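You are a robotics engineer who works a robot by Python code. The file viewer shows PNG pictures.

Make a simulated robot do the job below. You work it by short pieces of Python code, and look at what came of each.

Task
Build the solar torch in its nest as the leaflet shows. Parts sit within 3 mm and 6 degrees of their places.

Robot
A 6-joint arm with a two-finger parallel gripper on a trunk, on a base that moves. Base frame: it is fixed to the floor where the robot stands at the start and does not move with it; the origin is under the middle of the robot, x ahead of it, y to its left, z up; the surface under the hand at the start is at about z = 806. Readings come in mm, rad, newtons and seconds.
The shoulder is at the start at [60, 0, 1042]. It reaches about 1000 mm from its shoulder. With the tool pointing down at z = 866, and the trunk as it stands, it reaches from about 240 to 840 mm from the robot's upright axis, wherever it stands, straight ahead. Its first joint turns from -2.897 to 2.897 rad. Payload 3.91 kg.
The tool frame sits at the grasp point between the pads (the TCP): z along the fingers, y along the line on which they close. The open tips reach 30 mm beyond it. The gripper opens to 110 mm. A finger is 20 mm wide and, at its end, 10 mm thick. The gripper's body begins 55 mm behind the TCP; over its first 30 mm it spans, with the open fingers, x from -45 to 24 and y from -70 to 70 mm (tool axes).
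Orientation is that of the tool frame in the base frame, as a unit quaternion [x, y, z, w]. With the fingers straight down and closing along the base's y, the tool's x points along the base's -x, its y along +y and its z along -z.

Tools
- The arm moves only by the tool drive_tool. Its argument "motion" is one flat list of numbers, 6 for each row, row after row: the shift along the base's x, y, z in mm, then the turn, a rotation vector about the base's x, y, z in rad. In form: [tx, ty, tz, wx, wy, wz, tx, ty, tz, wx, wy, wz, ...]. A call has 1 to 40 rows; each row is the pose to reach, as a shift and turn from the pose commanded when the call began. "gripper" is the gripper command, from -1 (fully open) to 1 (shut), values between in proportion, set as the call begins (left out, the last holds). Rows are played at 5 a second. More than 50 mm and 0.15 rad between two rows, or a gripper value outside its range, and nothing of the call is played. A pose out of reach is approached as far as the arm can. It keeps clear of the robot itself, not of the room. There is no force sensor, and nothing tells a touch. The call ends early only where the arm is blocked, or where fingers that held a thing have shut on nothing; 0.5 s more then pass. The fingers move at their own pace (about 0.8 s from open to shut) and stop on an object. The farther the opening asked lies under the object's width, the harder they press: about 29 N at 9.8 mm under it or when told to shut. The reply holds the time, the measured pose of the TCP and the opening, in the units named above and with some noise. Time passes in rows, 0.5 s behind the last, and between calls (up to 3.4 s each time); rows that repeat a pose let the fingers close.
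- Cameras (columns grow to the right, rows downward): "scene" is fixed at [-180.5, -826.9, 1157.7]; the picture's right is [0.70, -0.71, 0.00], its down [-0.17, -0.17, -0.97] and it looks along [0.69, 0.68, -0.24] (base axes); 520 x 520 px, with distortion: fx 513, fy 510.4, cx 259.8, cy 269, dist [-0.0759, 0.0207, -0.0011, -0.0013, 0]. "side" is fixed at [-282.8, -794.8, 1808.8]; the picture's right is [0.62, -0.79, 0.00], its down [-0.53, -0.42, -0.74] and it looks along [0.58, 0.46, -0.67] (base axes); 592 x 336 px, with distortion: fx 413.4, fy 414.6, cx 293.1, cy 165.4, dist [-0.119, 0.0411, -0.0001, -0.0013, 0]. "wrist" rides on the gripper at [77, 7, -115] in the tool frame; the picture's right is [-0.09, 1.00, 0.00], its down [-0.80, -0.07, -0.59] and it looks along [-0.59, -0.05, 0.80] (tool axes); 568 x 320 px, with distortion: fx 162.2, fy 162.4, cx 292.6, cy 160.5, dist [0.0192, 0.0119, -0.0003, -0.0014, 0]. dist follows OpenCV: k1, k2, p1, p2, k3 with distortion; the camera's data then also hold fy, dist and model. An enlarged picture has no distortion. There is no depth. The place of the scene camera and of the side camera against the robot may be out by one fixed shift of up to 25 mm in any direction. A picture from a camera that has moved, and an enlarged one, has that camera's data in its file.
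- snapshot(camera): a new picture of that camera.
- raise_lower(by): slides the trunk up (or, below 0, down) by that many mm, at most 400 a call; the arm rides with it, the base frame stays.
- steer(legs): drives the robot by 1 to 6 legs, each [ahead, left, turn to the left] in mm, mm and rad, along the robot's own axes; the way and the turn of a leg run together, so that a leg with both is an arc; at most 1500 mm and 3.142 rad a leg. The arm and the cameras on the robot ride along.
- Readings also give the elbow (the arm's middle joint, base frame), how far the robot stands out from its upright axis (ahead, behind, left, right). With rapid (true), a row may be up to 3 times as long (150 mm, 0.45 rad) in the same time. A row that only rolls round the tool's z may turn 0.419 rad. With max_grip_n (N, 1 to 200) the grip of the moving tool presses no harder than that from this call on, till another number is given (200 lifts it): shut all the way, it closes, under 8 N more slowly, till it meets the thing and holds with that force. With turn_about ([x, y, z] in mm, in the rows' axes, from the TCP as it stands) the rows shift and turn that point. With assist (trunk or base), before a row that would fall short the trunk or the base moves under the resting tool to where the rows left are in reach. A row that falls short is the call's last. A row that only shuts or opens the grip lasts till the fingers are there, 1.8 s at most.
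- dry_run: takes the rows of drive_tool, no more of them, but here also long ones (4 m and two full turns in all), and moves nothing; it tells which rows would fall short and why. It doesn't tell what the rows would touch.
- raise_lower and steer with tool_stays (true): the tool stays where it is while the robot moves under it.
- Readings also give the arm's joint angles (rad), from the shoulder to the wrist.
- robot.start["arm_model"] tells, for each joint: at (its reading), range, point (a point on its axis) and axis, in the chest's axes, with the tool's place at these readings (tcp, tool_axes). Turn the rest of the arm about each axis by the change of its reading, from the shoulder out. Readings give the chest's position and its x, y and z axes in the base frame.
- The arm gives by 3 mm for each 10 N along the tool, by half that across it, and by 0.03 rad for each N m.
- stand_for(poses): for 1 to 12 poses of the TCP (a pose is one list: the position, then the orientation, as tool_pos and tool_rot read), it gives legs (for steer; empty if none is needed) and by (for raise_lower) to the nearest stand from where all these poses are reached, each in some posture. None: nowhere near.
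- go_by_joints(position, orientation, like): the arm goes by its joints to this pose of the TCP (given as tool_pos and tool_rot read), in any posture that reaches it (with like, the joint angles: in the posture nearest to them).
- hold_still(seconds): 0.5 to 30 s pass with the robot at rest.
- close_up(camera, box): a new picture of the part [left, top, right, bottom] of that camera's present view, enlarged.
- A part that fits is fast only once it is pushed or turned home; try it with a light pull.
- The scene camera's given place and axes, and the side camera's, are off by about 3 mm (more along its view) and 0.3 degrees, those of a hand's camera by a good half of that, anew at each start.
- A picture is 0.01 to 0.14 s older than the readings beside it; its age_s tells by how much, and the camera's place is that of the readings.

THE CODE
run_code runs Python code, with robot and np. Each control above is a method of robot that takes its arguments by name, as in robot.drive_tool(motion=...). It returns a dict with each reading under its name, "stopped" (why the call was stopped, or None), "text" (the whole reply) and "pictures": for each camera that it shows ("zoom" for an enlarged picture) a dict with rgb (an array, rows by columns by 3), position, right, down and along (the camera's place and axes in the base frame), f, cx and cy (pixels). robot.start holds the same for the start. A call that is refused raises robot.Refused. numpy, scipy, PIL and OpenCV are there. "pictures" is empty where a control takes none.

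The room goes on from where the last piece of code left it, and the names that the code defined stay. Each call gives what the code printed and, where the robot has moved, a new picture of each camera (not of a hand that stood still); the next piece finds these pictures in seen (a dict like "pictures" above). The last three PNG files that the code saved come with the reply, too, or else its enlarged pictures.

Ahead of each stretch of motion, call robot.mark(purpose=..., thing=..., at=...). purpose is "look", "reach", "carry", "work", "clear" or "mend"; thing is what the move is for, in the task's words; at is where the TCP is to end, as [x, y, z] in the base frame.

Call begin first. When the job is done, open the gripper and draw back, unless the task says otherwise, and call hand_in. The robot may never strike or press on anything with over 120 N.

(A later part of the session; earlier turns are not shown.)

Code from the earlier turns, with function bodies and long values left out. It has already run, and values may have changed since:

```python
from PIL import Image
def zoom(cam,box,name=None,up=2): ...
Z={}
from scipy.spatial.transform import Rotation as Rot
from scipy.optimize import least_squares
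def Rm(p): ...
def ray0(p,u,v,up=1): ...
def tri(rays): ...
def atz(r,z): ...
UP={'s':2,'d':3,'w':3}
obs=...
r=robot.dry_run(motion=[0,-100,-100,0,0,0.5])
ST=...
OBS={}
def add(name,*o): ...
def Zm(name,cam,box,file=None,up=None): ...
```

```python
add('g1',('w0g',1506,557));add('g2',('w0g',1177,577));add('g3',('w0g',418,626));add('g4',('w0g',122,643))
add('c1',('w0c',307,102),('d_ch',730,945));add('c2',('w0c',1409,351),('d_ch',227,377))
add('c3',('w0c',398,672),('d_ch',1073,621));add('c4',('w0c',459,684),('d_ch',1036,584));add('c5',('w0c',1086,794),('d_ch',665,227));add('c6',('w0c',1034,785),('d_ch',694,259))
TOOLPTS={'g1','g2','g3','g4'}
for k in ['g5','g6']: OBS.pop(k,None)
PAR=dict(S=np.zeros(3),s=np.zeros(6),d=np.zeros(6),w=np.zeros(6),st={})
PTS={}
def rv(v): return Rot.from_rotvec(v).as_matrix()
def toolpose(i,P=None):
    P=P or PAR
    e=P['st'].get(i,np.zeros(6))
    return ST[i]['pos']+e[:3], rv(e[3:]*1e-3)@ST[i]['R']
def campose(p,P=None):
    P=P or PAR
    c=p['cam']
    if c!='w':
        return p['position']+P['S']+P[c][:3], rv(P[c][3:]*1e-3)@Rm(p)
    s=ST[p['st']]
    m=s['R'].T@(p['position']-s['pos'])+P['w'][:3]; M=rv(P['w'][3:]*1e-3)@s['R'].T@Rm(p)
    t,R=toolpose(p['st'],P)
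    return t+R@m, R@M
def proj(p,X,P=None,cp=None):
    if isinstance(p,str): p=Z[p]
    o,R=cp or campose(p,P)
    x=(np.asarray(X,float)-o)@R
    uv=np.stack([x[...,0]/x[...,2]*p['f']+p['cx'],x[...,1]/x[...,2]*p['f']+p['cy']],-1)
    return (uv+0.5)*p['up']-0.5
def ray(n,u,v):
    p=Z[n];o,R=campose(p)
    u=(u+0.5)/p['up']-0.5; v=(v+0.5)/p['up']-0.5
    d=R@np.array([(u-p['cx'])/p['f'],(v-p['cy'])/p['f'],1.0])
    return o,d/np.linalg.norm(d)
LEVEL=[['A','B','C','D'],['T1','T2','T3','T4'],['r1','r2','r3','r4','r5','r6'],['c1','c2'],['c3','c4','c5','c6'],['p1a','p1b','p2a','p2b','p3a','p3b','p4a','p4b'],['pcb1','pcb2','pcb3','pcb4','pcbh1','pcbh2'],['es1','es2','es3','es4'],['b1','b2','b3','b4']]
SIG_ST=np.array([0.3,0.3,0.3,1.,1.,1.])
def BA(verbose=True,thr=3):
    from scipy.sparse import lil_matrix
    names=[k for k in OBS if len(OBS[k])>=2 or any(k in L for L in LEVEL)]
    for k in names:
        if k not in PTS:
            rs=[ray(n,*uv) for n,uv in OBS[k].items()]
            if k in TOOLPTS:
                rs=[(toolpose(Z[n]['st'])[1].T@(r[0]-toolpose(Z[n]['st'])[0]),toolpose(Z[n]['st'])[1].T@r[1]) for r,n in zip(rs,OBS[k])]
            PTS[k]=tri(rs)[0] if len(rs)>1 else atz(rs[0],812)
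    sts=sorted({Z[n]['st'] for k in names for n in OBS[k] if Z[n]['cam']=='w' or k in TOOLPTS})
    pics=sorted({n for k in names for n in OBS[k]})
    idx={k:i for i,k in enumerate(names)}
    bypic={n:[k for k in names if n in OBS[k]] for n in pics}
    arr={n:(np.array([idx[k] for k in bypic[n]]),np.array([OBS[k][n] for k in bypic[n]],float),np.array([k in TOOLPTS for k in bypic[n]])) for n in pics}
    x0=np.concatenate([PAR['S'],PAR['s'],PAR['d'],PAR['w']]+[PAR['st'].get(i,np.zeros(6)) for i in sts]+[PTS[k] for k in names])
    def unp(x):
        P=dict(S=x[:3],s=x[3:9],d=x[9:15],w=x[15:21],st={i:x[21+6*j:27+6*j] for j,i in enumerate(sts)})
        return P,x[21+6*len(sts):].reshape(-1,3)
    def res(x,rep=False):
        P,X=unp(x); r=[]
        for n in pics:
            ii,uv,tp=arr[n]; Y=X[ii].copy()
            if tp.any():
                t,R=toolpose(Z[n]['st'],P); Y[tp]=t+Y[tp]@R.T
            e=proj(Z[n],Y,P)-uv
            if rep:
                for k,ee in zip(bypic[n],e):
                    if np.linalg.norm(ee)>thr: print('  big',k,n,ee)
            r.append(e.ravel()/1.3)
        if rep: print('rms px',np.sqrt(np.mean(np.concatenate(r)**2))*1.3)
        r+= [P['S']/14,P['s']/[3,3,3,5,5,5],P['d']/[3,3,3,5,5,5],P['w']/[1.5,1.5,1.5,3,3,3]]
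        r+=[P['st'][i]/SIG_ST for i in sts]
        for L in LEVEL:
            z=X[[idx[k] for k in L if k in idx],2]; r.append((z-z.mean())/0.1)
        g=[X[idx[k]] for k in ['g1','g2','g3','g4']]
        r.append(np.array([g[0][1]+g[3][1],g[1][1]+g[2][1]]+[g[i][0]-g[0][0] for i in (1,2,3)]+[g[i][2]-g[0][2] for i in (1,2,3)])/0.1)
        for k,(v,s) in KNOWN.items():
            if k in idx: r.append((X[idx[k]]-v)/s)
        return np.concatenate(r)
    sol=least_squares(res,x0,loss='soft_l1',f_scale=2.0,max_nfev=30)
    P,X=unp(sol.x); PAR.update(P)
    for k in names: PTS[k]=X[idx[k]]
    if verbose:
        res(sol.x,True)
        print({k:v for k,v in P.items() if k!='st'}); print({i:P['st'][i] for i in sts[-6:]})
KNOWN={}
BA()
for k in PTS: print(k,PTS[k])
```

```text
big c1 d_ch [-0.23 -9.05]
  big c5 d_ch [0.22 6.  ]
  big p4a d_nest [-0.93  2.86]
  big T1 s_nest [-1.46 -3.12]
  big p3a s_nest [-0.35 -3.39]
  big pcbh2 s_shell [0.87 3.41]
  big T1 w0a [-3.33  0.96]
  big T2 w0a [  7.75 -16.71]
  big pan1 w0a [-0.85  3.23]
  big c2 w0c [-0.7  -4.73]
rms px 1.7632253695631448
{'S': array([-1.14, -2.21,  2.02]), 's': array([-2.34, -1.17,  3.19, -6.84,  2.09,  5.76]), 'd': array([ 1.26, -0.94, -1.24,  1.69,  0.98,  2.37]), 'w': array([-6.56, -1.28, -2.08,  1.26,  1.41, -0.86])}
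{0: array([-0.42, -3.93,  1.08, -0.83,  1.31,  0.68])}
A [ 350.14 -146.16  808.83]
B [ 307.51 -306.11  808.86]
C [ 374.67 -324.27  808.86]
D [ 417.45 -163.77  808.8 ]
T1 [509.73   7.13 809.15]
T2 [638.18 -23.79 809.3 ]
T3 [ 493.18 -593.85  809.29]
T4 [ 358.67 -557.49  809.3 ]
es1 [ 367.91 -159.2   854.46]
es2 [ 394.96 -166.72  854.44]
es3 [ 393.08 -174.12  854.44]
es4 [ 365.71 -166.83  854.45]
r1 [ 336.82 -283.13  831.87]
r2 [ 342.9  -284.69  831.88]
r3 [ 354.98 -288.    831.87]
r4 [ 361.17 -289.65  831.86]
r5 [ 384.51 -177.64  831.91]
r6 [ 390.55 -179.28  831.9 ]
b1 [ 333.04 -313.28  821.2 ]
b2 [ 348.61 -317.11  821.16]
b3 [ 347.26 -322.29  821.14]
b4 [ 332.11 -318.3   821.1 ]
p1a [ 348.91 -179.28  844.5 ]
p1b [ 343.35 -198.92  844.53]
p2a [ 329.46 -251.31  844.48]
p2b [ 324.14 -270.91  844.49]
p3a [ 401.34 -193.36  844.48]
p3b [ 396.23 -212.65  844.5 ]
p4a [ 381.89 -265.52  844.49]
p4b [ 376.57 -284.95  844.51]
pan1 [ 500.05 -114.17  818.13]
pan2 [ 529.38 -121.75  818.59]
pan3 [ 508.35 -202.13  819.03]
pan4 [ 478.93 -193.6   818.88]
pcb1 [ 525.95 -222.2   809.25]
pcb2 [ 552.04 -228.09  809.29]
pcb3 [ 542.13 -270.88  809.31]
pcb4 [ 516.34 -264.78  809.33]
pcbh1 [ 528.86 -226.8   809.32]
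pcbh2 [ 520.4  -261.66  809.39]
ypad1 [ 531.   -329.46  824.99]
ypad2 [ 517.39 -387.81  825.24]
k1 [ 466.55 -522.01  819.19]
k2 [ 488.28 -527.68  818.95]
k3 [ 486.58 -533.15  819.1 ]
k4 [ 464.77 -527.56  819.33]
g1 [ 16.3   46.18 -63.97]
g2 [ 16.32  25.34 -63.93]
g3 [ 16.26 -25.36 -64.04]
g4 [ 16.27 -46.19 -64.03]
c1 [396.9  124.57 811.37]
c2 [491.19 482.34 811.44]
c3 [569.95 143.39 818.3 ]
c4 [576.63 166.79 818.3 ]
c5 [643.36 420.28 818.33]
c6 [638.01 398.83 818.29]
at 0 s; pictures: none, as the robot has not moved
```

```python
import time
t=time.time()
for i in range(3): BA(False)
BA(); print(time.time()-t)
for k in PTS: print(k,PTS[k],end='; ')
print(proj('w0g',np.array([[479.5,183,1103.5],[499.5,183,1103.5],[479.5,73,1103.5],[499.5,73,1103.5]])+PAR['st'][0][:3]))
print(proj('s_grip0',np.array([[479.5,183,1103.5],[499.5,183,1103.5],[479.5,73,1103.5],[499.5,63,1103.5]])+PAR['st'][0][:3]))
```

```text
rms px 0.6218166275083995
{'S': array([-10.44,   0.15,  -0.19]), 's': array([-2.07, -1.28,  0.21, -5.47,  1.5 ,  4.43]), 'd': array([ 1.56,  1.29, -0.22,  1.17,  1.2 ,  0.14]), 'w': array([-0.11, -1.34, -0.  , -1.06, -0.66,  0.43])}
{0: array([ 0.  , -0.  ,  0.  , -0.01, -0.07, -0.1 ])}
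2.863706350326538
A [ 344.64 -141.17  803.33]; B [ 301.61 -301.6   803.29]; C [ 369.05 -319.91  803.28]; D [ 412.16 -159.07  803.3 ]; T1 [505.18  12.36 803.41]; T2 [640.26 -23.98 803.42]; T3 [ 487.71 -590.6   803.44]; T4 [ 352.7  -554.11  803.42]; es1 [ 363.69 -152.86  848.08]; es2 [ 390.86 -160.5   848.06]; es3 [ 388.96 -167.94  848.06]; es4 [ 361.43 -160.55  848.07]; r1 [ 331.12 -278.52  826.31]; r2 [ 337.21 -280.11  826.33]; r3 [ 349.33 -283.47  826.32]; r4 [ 355.54 -285.13  826.32]; r5 [ 379.33 -172.53  826.36]; r6 [ 385.38 -174.2   826.35]; b1 [ 327.51 -308.59  815.42]; b2 [ 343.11 -312.5   815.38]; b3 [ 341.59 -317.82  815.39]; b4 [ 326.39 -313.77  815.35]; p1a [ 344.48 -173.09  838.09]; p1b [ 338.8  -192.89  838.12]; p2a [ 324.76 -245.57  838.06]; p2b [ 319.4  -265.25  838.07]; p3a [ 397.18 -187.39  838.06]; p3b [ 392.02 -206.76  838.1 ]; p4a [ 377.54 -259.89  838.07]; p4b [ 372.1  -279.49  838.1 ]; pan1 [ 494.79 -109.69  813.17]; pan2 [ 524.23 -117.38  813.65]; pan3 [ 503.1  -197.88  813.9 ]; pan4 [ 473.6  -189.24  813.74]; pcb1 [ 520.72 -218.03  804.18]; pcb2 [ 546.88 -224.    804.22]; pcb3 [ 536.88 -266.85  804.23]; pcb4 [ 510.99 -260.74  804.21]; pcbh1 [ 523.65 -222.64  804.25]; pcbh2 [ 515.1  -257.6   804.29]; ypad1 [ 525.71 -325.63  819.65]; ypad2 [ 512.05 -384.11  819.79]; k1 [ 461.78 -518.35  812.82]; k2 [ 483.56 -524.12  812.62]; k3 [ 481.84 -529.62  812.78]; k4 [ 459.97 -523.93  812.95]; g1 [ 22.62  46.2  -62.01]; g2 [ 22.63  25.34 -61.97]; g3 [ 22.61 -25.35 -62.04]; g4 [ 22.64 -46.19 -62.  ]; c1 [391.91 130.16 802.61]; c2 [489.89 494.   802.61]; c3 [564.85 147.7  814.6 ]; c4 [571.59 171.08 814.61]; c5 [640.6  426.68 814.61]; c6 [633.89 403.86 814.6 ]; [[1221.96  151.28]
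 [1206.02  278.86]
 [ 436.65  215.81]
 [ 475.89  334.54]]
[[354.82 933.19]
 [437.52 930.22]
 [683.52 953.17]
 [800.04 951.66]]
at 0 s; pictures: none, as the robot has not moved
```

```python
add('f1',('s_grip0',355,946),('w0g',1228,149));add('f2',('s_grip0',437,944),('w0g',1208,272));add('f3',('s_grip0',690,967),('w0g',436,216))
TOOLPTS|={'f1','f2','f3'}
KNOWN.update(f1=(np.array([10,55,30.]),np.array([.7,.7,.4])),f2=(np.array([-10,55,30.]),np.array([.7,.7,.4])),f3=(np.array([10,-55,30.]),np.array([.7,.7,.4])))
for i in range(3): BA(False)
BA()
print([PTS[k] for k in ['f1','f2','f3','g1']])
def setframe():
    global O,U,V,F
    P=PTS
    d=(P['B']-P['A'])+(P['C']-P['D'])+(P['r3']-P['r5'])+(P['r4']-P['r6']); d[2]=0
    U=d/np.linalg.norm(d); V=np.array([-U[1],U[0],0]); O=(P['A']+P['B']+P['C']+P['D'])/4; O[2]=0
    F=np.array([U,V,[0,0,1]]).T
    print('O',O,'ang',np.degrees(np.arctan2(V[1],V[0])))
setframe()
def T(X): return (np.asarray(X)-O)@F
def B(x): return O+np.asarray(x,float)@F.T
for k in PTS:
    if k not in TOOLPTS: print(k,T(PTS[k]),end='; ')
def M(*o):
    X,e=tri([ray(*a) for a in o]); return T(X),e
def Mz(n,u,v,z): return T(atz(ray(n,u,v),z))
print()
print('red top near',M(('s_shell',568,309),('d_shell',846,288)))
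print('red top far',M(('s_shell',635,300),('d_shell',906,260)))
print('post far1',M(('s_shell',669,376),('d_shell',938,327)))
print('post far2',M(('s_shell',775,427),('d_shell',1049,423)))
print('pin1',M(('s_shell',582,365),('d_shell',861,347)))
print('pin2',M(('s_shell',685,417),('d_shell',971,442)))
print('grey tl',M(('s_shell',497,364),('d_shell',782,341)))
print('grey th',M(('s_shell',632,431),('d_shell',925,470)))
print('grey bh',M(('s_shell',632,477),('d_shell',925,501)))
print('head far',M(('s_shell',1001,462),('d_shell',1265,501)))
print('holder1',M(('s_shell',315,314),('d_shell',590,219)),M(('s_shell',363,343),('d_shell',644,272)))
print('holder2',M(('s_shell',511,416),('d_shell',805,413)),M(('s_shell',569,449),('d_shell',866,470)))
print('tail near',M(('s_shell',317,269),('d_shell',584,156)))
print('leaflet corner',Mz('d_shell',1146,365,802),Mz('d_end',1291,203,802))
```

```text
rms px 0.6230752599299825
{'S': array([-5.09,  8.95, -1.06]), 's': array([-2.41, -1.07,  3.03, -5.46,  1.38,  3.98]), 'd': array([ 2.13,  1.49, -3.1 ,  0.91,  1.19, -0.34]), 'w': array([-0.06, -1.38, -1.09, -0.82, -0.63,  0.88])}
{0: array([ 0.  , -0.  ,  0.  ,  0.06, -0.02, -0.06])}
[array([ 9.82, 55.98, 30.02]), array([-9.58, 55.44, 30.18]), array([  9.78, -55.49,  29.88]), array([ 23.25,  45.7 , -63.66])]
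O [ 357.15 -227.15    0.  ] ang -15.066715631548368
A [-82.28 -34.65 808.6 ]; B [ 82.3  -34.57 808.57]; C [ 82.48  34.67 808.56]; D [-82.5   34.55 808.58]; T1 [-270.43   79.47  808.7 ]; T2 [-270.42  218.03  808.72]; T3 [311.   217.85 808.74]; T4 [310.79  79.26 808.71]; es1 [-75.98 -13.43 852.96]; es2 [-75.66  14.54 852.93]; es3 [-68.05  14.63 852.94]; es4 [-68.04 -13.61 852.94]; r1 [ 52.62 -12.27 831.38]; r2 [ 52.57  -6.03 831.4 ]; r3 [ 52.68   6.43 831.39]; r4 [ 52.67  12.79 831.38]; r5 [-61.19   6.6  831.43]; r6 [-61.15  12.82 831.42]; b1 [ 82.32  -7.99 820.59]; b2 [ 82.05   7.94 820.55]; b3 [ 87.53   7.86 820.56]; b4 [ 87.57  -7.73 820.51]; p1a [-51.69 -26.6  843.05]; p1b [-31.29 -26.95 843.08]; p2a [ 22.72 -26.83 843.02]; p2b [ 42.94 -26.9  843.03]; p3a [-51.57  27.51 843.02]; p3b [-31.7   27.55 843.06]; p4a [ 22.85  27.36 843.03]; p4b [ 43.    27.2  843.06]; pan1 [-150.99  100.93  818.37]; pan2 [-151.21  131.07  818.84]; pan3 [-68.76 131.55 819.09]; pan4 [-69.43 101.11 818.93]; pcb1 [-54.   153.6  809.45]; pcb2 [-55.01 180.16 809.5 ]; pcb3 [-11.44 181.62 809.5 ]; pcb4 [-10.64 155.28 809.49]; pcbh1 [-50.35 157.58 809.53]; pcbh2 [-14.7  158.4  809.57]; ypad1 [ 47.67 186.05 824.79]; ypad2 [107.14 188.02 824.93]; k1 [248.49 174.47 818.  ]; k2 [248.42 196.79 817.81]; k3 [254.12 196.56 817.96]; k4 [254.3  174.18 818.13]; c1 [-354.03  -59.19  807.84]; c2 [-727.26  -59.    807.84]; c3 [-415.26  101.76  819.74]; c4 [-439.37  102.19  819.74]; c5 [-701.6   102.48  819.75]; c6 [-678.05  101.93  819.74]; 
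red top near (array([-178.17,  178.24,  847.23]), [0.12, 0.12])
red top far (array([-178.29,  193.17,  846.79]), [0.26, 0.26])
post far1 (array([-169.73,  195.17,  833.9 ]), [0.01, 0.01])
post far2 (array([-133.45,  195.06,  834.09]), [0.21, 0.21])
pin1 (array([-169.44,  175.73,  839.05]), [0.11, 0.11])
pin2 (array([-134.21,  176.11,  838.75]), [0.21, 0.21])
grey tl (array([-181.75,  164.99,  837.59]), [0.04, 0.04])
grey th (array([-133.65,  164.43,  838.1 ]), [0.12, 0.12])
grey bh (array([-134.08,  164.82,  829.29]), [0.12, 0.12])
head far (array([-86.98, 212.07, 837.95]), [0.42, 0.42])
holder1 (array([-240.05,  158.84,  832.97]), [0.06, 0.06]) (array([-220.48,  158.45,  832.37]), [0.09, 0.09])
holder2 (array([-165.96,  158.8 ,  832.86]), [0.23, 0.23]) (array([-145.79,  158.89,  832.21]), [0.24, 0.24])
tail near (array([-252.37,  166.16,  837.87]), [0.05, 0.05])
leaflet corner [-163.22  244.51  802.  ] [255.71 244.61 802.  ]
at 0 s; pictures: none, as the robot has not moved
```

```python
s0=ST[0]; MOUNT_p=s0['R'].T@(s0['w']['position']-s0['pos']); MOUNT_R=s0['R'].T@Rm(s0['w'])
CMD=dict(p=s0['pos'].copy(),R=s0['R'].copy())
def Rtool(yaw=0.,tu=0.,tv=0.):
    # yaw (deg) from the bench pose: tool x to the tail, tool y across the torch
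    R0=np.array([-U,V,[0,0,-1]]).T
    return rv(U*tu+V*tv)@rv([0,0,np.radians(yaw)])@R0
def plan(wps,R1=None,vmax=45,rad=35,rot_span=(0.0,1.0),acc=0.3,vend=None):
    P=[CMD['p']]+[np.asarray(w,float) for w in wps]
    pts=[P[0]]
    for i in range(1,len(P)-1):
        a,b,c=P[i-1],P[i],P[i+1]
        la,lc=np.linalg.norm(a-b),np.linalg.norm(c-b)
        ra=rad[i-1] if hasattr(rad,'__len__') else rad
        r1=min(ra,la*(0.5 if i>1 else 0.9)); r2=min(ra,lc*(0.5 if i<len(P)-2 else 0.9))
        p0=b+(a-b)/la*r1;p2=b+(c-b)/lc*r2
        for t in np.linspace(0,1,30): pts.append((1-t)**2*p0+2*t*(1-t)*b+t*t*p2)
    pts.append(P[-1]); pts=np.array(pts)
    s=np.r_[0,np.cumsum(np.linalg.norm(np.diff(pts,axis=0),axis=1))+1e-9*np.arange(1,len(pts))]
    g=np.linspace(0,1,600); D=np.array([np.interp(g*s[-1],s,pts[:,k]) for k in range(3)]).T
    R1=CMD['R'] if R1 is None else R1
    w=Rot.from_matrix(R1@CMD['R'].T).as_rotvec()
    fr=np.clip((g-rot_span[0])/(rot_span[1]-rot_span[0]),0,1); fr=0.5*fr+0.5*fr*fr*(3-2*fr)
    c=np.r_[0,np.cumsum(np.maximum(np.linalg.norm(np.diff(D,axis=0),axis=1)/vmax,np.diff(fr)*np.linalg.norm(w)/0.14)+1e-12)]
    L=c[-1]; n=1
    while True:
        k=np.arange(n); sp=np.minimum(1,np.minimum((k+1)*acc,(n-k-0.4)*acc*0.8))
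        if sp.sum()>=L: break
        n+=1
    cc=np.cumsum(sp)/sp.sum()*L
    rows=[np.r_[[np.interp(x,c,D[:,k]) for k in range(3)]-CMD['p'],w*np.interp(x,c,fr)] for x in cc]
    return np.array(rows)
LOG=[]
def station():
    w=robot.snapshot(camera='wrist')['pictures']['wrist']
    R=Rot.from_matrix(Rm(w)@MOUNT_R.T).as_matrix(); pos=w['position']-R@MOUNT_p
    ST.append(dict(pos=pos,R=R,w=w,cmd=(CMD['p'].copy(),CMD['R'].copy())))
    print('station',len(ST)-1,'T',T(pos),'read-cmd',(pos-CMD['p'])@F,'rot mrad',Rot.from_matrix(R@CMD['R'].T).as_rotvec()@F*1e3)
def play(rows,**kw):
    rows=np.array(rows,float)
    r=robot.drive_tool(motion=[float(x) for x in rows.ravel()],**kw)
    if not r['stopped']:
        CMD['p']=CMD['p']+rows[-1,:3]; CMD['R']=rv(rows[-1,3:])@CMD['R']
    else: print('STOPPED',r['text'])
    R=Rot.from_quat(r['tool_rot']).as_matrix()
    print(len(rows),'rows t',r['clock'],'T',T(r['tool_pos']),'read-cmd',(np.array(r['tool_pos'])-CMD['p'])@F,'rot',Rot.from_matrix(R@CMD['R'].T).as_rotvec()@F*1e3,'open',r['opening'])
    LOG.append(r); return r
def G(w): return float(np.clip(1-2*w/110,-1,1))
def mark(purpose,thing,p): robot.mark(purpose=purpose,thing=thing,at=[round(float(x),1) for x in p])
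tgt=B([-180,185.6,905])
rows=plan([B([-185,178,975]),tgt],Rtool(),rot_span=(0,0.85),rad=60)
print(rows); print(robot.dry_run(motion=[float(x) for x in rows.ravel()])['text'])
p=Zm('s_lf','scene',[330,160,420,250],'a.png'); p=Zm('d_lf','side',[300,70,400,127],'b.png')
```

```text
[[   3.59   -9.14   -6.5    -0.     -0.     -0.04]
 [   9.34  -23.75  -16.9    -0.     -0.     -0.12]
 [  16.32  -41.49  -29.52   -0.     -0.     -0.24]
 [  22.95  -58.36  -41.52   -0.     -0.     -0.38]
 [  28.97  -73.65  -52.4    -0.     -0.     -0.51]
 [  34.63  -88.03  -62.63   -0.     -0.     -0.65]
 [  40.08 -101.9   -72.5    -0.     -0.     -0.78]
 [  45.44 -115.53  -82.2    -0.     -0.     -0.92]
 [  50.8  -129.16  -91.89   -0.     -0.     -1.05]
 [  56.25 -143.02 -101.76   -0.     -0.     -1.19]
 [  61.91 -157.4  -111.99   -0.     -0.     -1.32]
 [  67.92 -172.69 -122.86   -0.     -0.     -1.46]
 [  74.4  -188.99 -135.67   -0.     -0.     -1.59]
 [  81.23 -205.5  -154.08   -0.     -0.     -1.73]
 [  87.66 -219.74 -180.16   -0.     -0.     -1.83]
 [  91.54 -226.91 -205.88   -0.     -0.     -1.83]
 [  93.13 -228.98 -222.31   -0.     -0.     -1.83]
 [  93.66 -229.58 -228.5    -0.     -0.     -1.83]]
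every row is in reach
at 0 s; pictures: scene, wrist, side, a.png, b.png
```

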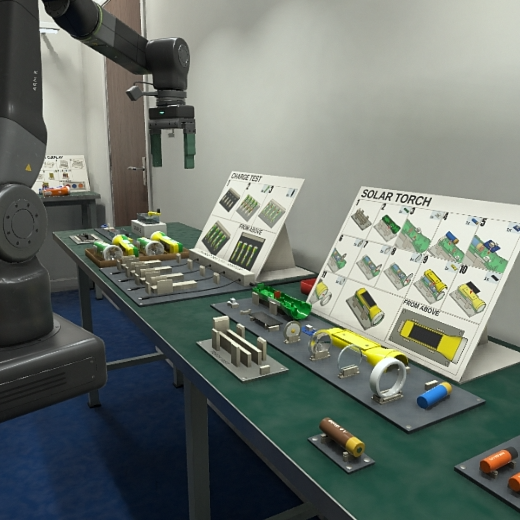

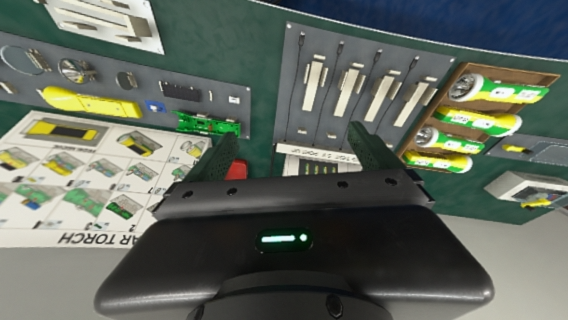

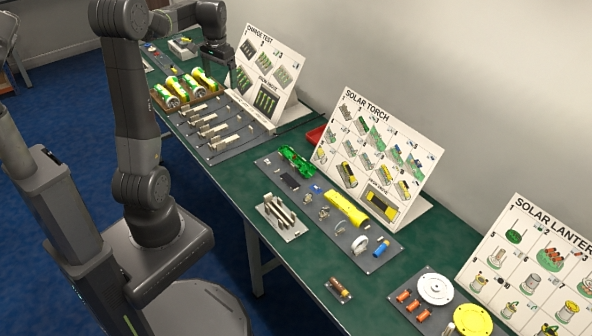

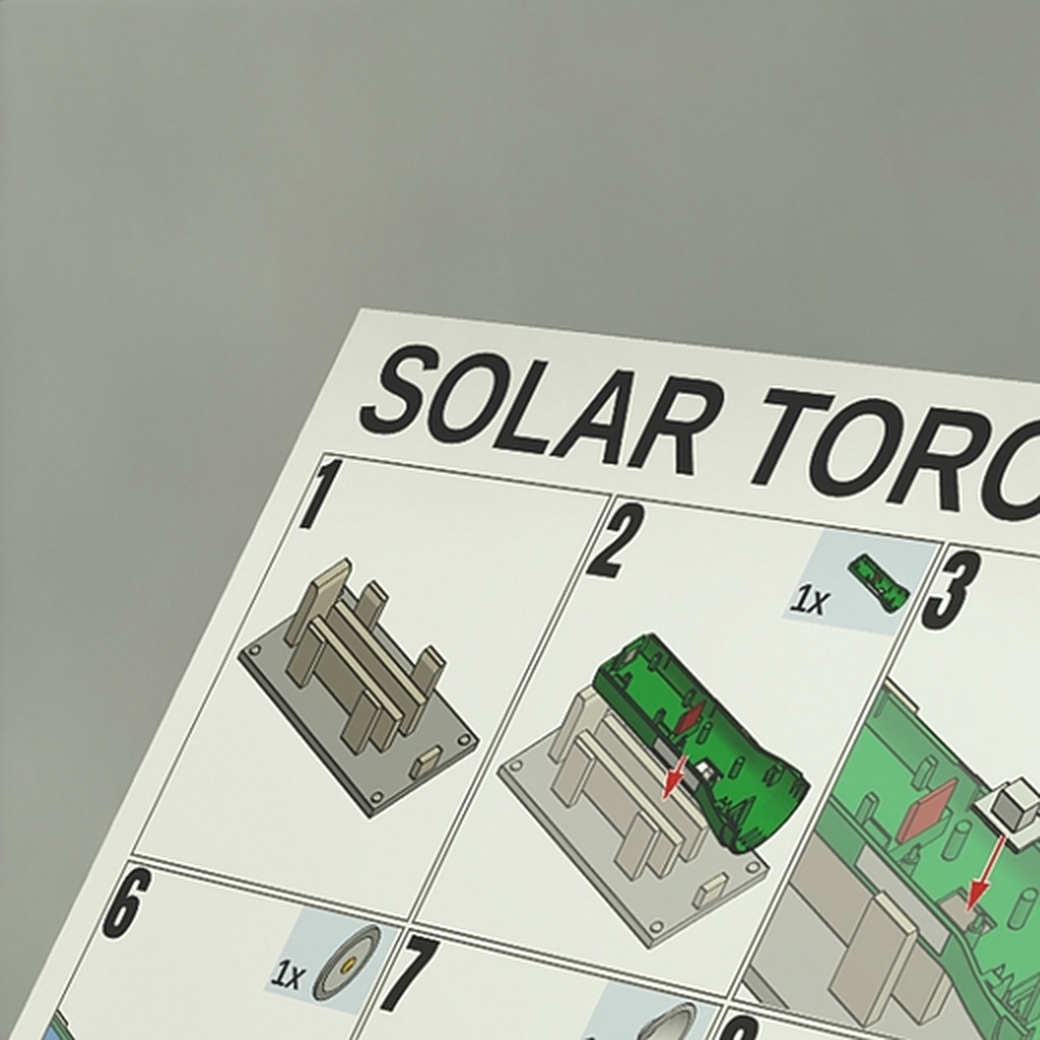

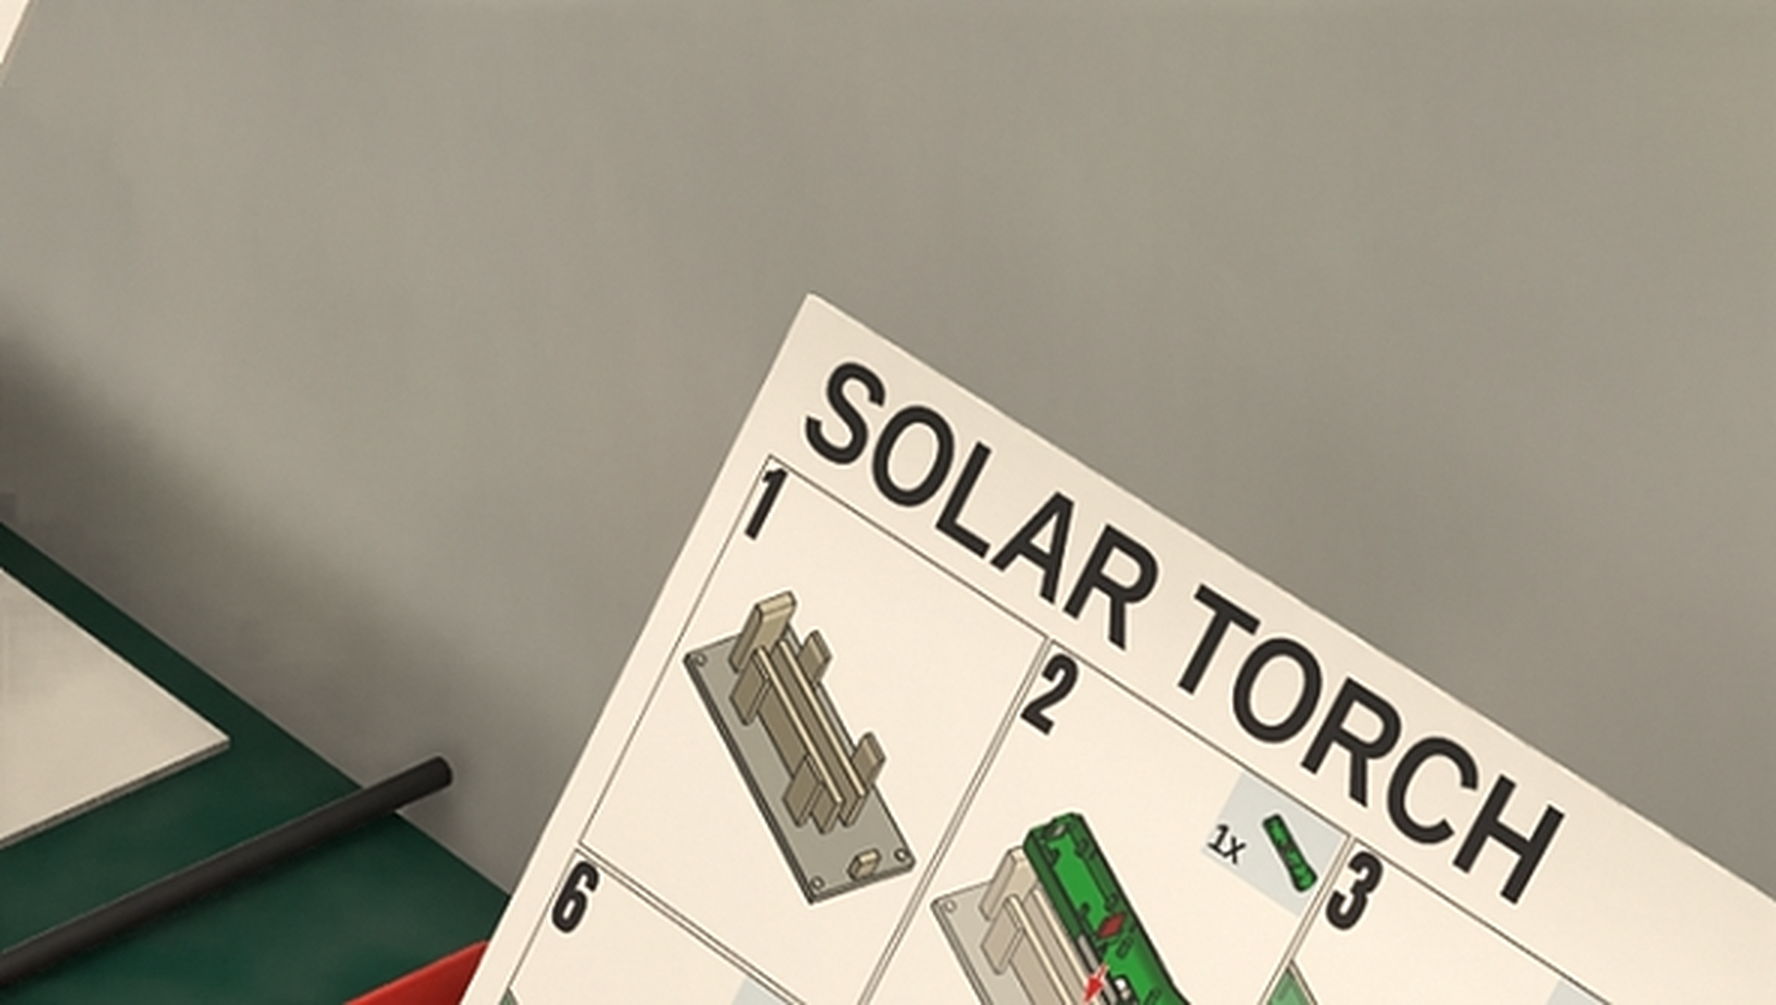

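```python
c=M(('s_lf',324,453),('d_lf',770,456)); print('leaflet',c)
add('lf',('s_lf',324,453),('d_lf',770,456))
assert c[0][1]>330
mark('reach','green lower shell',tgt)
r=play(rows,gripper=G(60))
print(r['text']); print({k:(v['position'],v.get('age_s')) for k,v in r['pictures'].items()})
station()
Zm('w1a','wrist',[210,50,380,190],'a.png')
Zm('w1b','wrist',[60,60,280,200],'b.png')
Zm('s1a','scene',[230,190,350,310],'c.png')
```

```text
leaflet (array([-149.93,  374.3 , 1038.68]), [0.05, 0.05])
18 rows t 4.6 T [-180.66  185.05  904.5 ] read-cmd [-0.66 -0.55 -0.5 ] rot [ 1.59 -1.22  0.76] open 60.2
clock: 4.6
tool_pos: [582.8, -100.8, 904.5]
tool_rot: [0.794, 0.609, 0.0, 0.001]
opening: 60.2
joint angles: [0.066, 0.81, 0.0, 1.436, -0.003, 0.892, 1.768]
elbow: [339.5, -17.3, 1372.7]
joints allow a turn about the tool's z of: [1.222, -4.712]
trunk travel left (down, up): [-457.0, 83.0]
robot x, y, heading: [-1.6, 3.5, 0.002]
stands out: [643.0, 280.0, 280.0, 280.0]
chest position: [2.0, -0.4, 1042.3]
chest axes: [[1.0, 0.0, -0.0014], [0.0, 1.0, 0.0002], [0.0014, -0.0002, 1.0]]
{}
station 1 T [-182.77  182.2   904.81] read-cmd [-2.77 -3.4  -0.19] rot mrad [ 3.02 -4.42  0.29]
at 5 s; pictures: scene, wrist, side, a.png, b.png, c.png
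```

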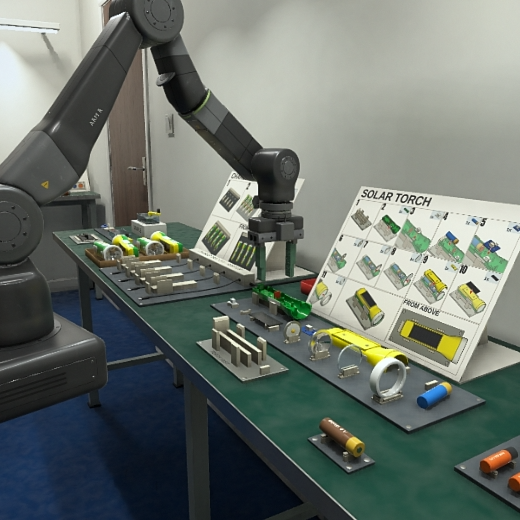

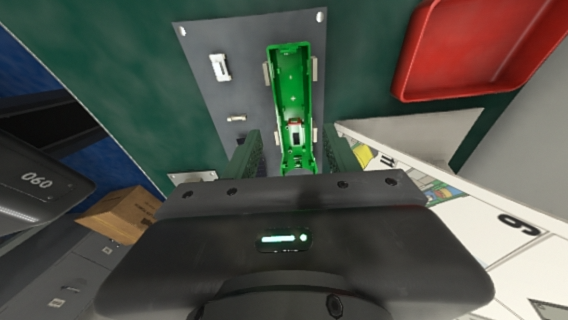

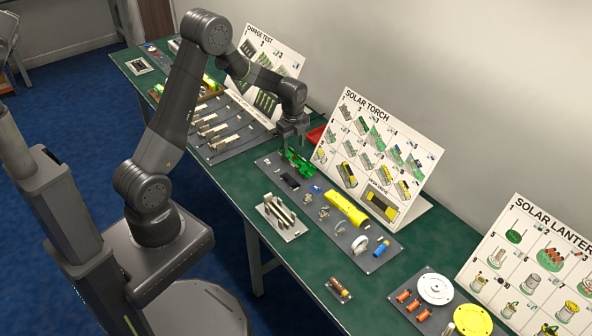

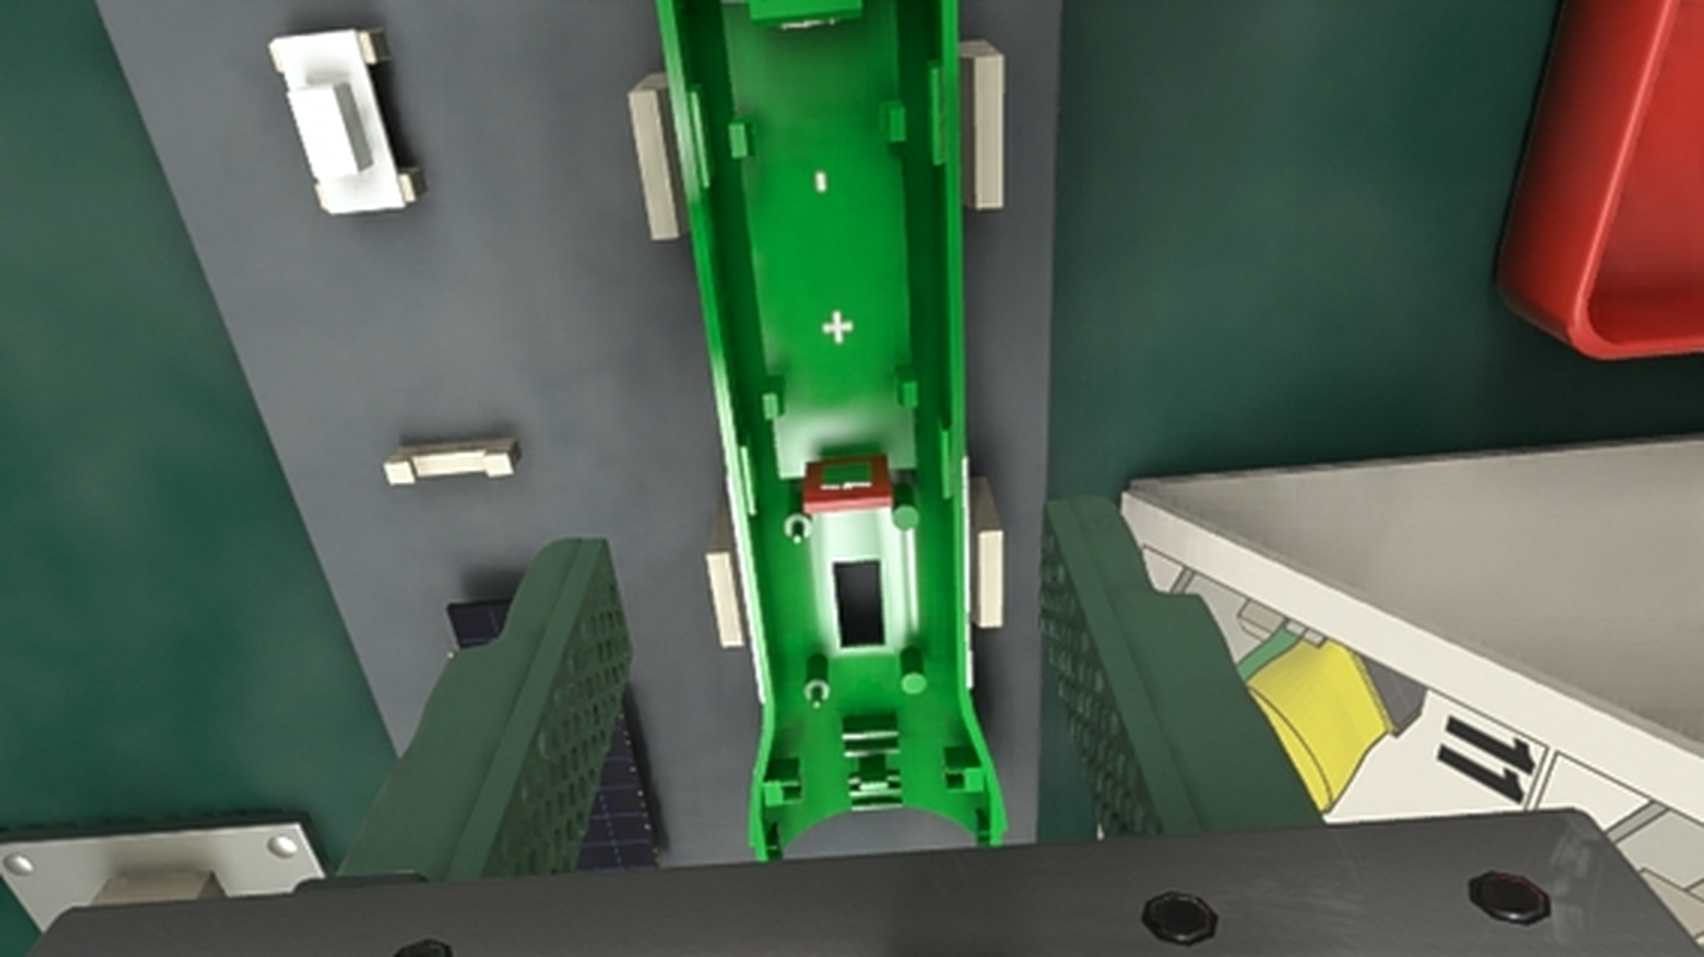

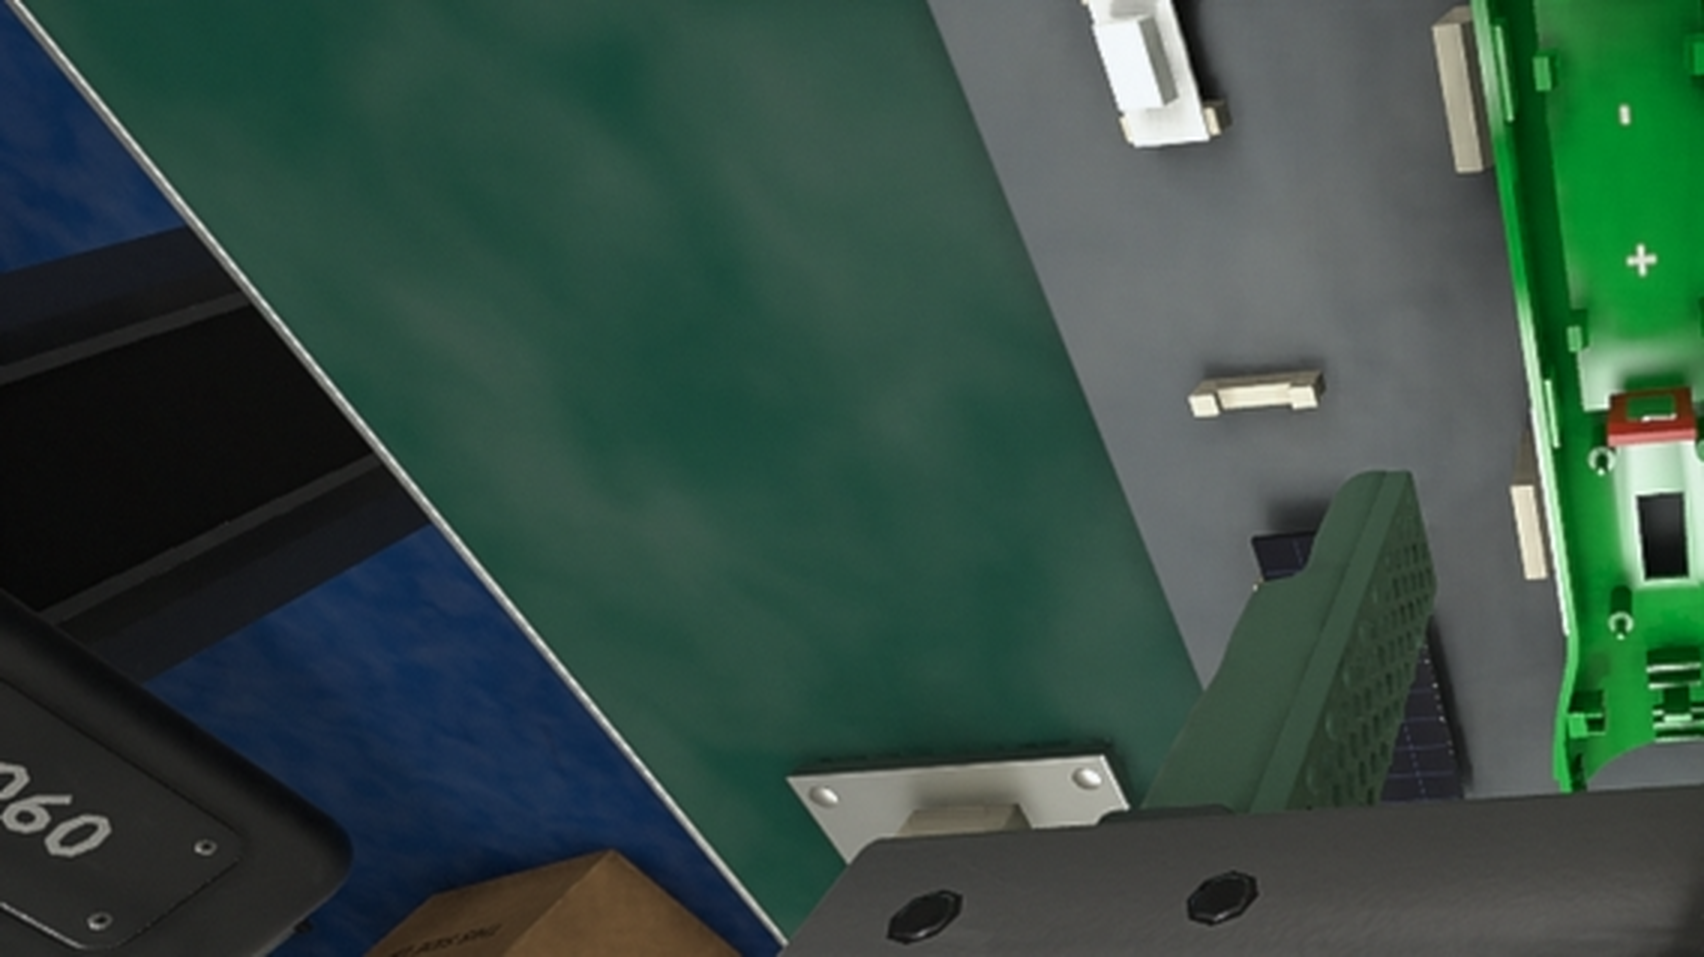

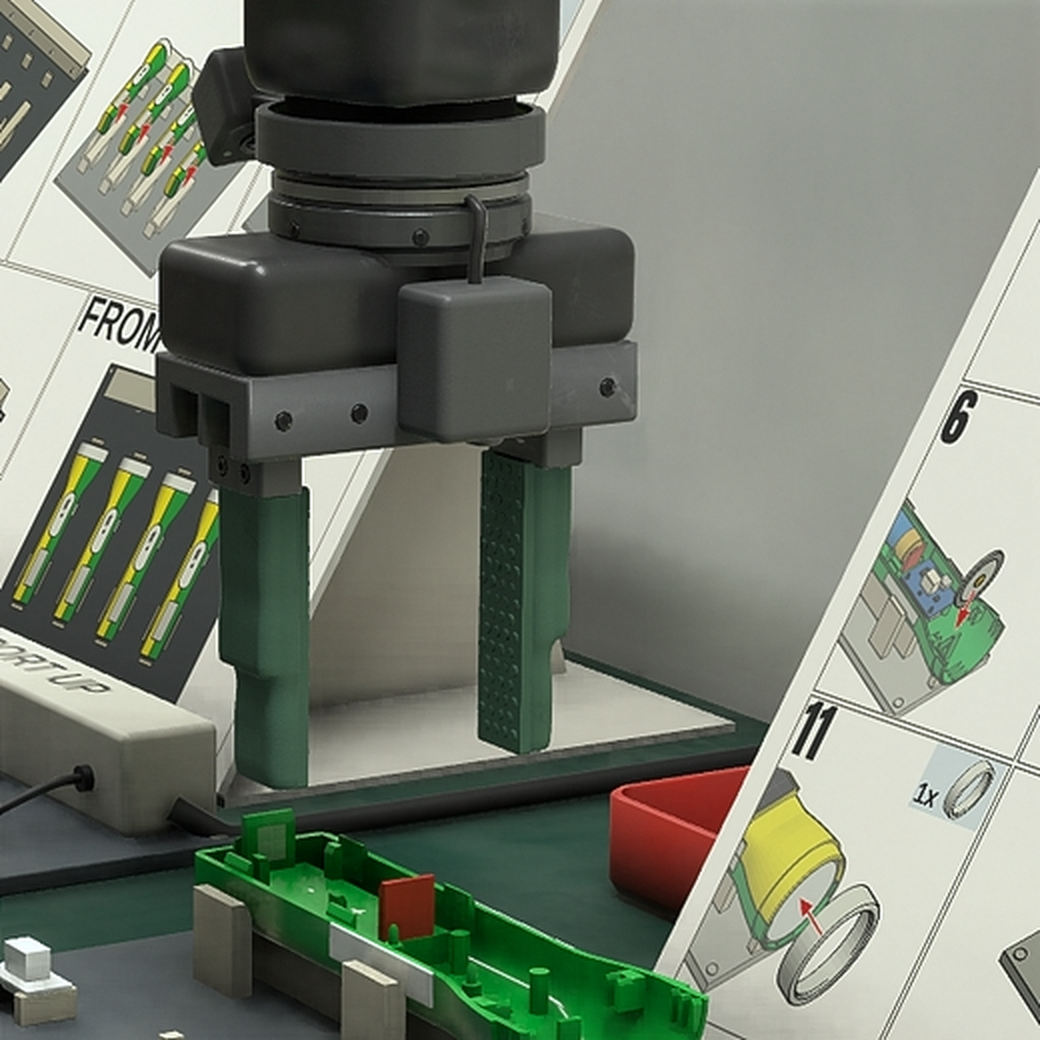

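```python
R=Rot.from_quat(r['tool_rot']).as_matrix(); w=ST[1]['w']
print(R.T@(w['position']-np.array(r['tool_pos'])),MOUNT_p); print((R.T@Rm(w)).T*1000); print(MOUNT_R.T*1000)
print(w['position'],Z['w1a']['position'],Z['w1b']['position'],seen['wrist']['position'])
def crop(name,cam,box,up=None):
    return Zm(name,cam,box,None,up)
def sheet(names,file,up=None):
    ims=[Image.fromarray(Z[n]['rgb']).resize((Z[n]['rgb'].shape[1]*Z[n]['up'],Z[n]['rgb'].shape[0]*Z[n]['up']),Image.LANCZOS) for n in names]
    ims[0].save(file)
Zm('w1c','wrist',[165,0,345,100],'a.png',2)
Zm('d1a','side',[245,105,345,162],'b.png',2)
Zm('w1d','wrist',[250,122,345,176],'c.png',3)
print(Z['w1d']['position'])
```

```text
[  78.77    6.03 -114.29] [  76.3    9.  -114.2]
[[ -88.31  996.14   -0.21]
 [-799.37  -70.99 -596.64]
 [-594.35  -52.51  802.44]]
[[ -87.8  996.1    1.5]
 [-801.3  -69.8 -594.2]
 [-591.8  -53.4  804.3]]
[ 608.9  -26.1 1018.7] [ 608.9  -26.1 1018.7] [ 608.9  -26.1 1018.7] [ 608.9  -26.1 1018.7]
[ 608.9  -26.1 1018.7]
at 5 s; pictures: a.png, b.png, c.png
```

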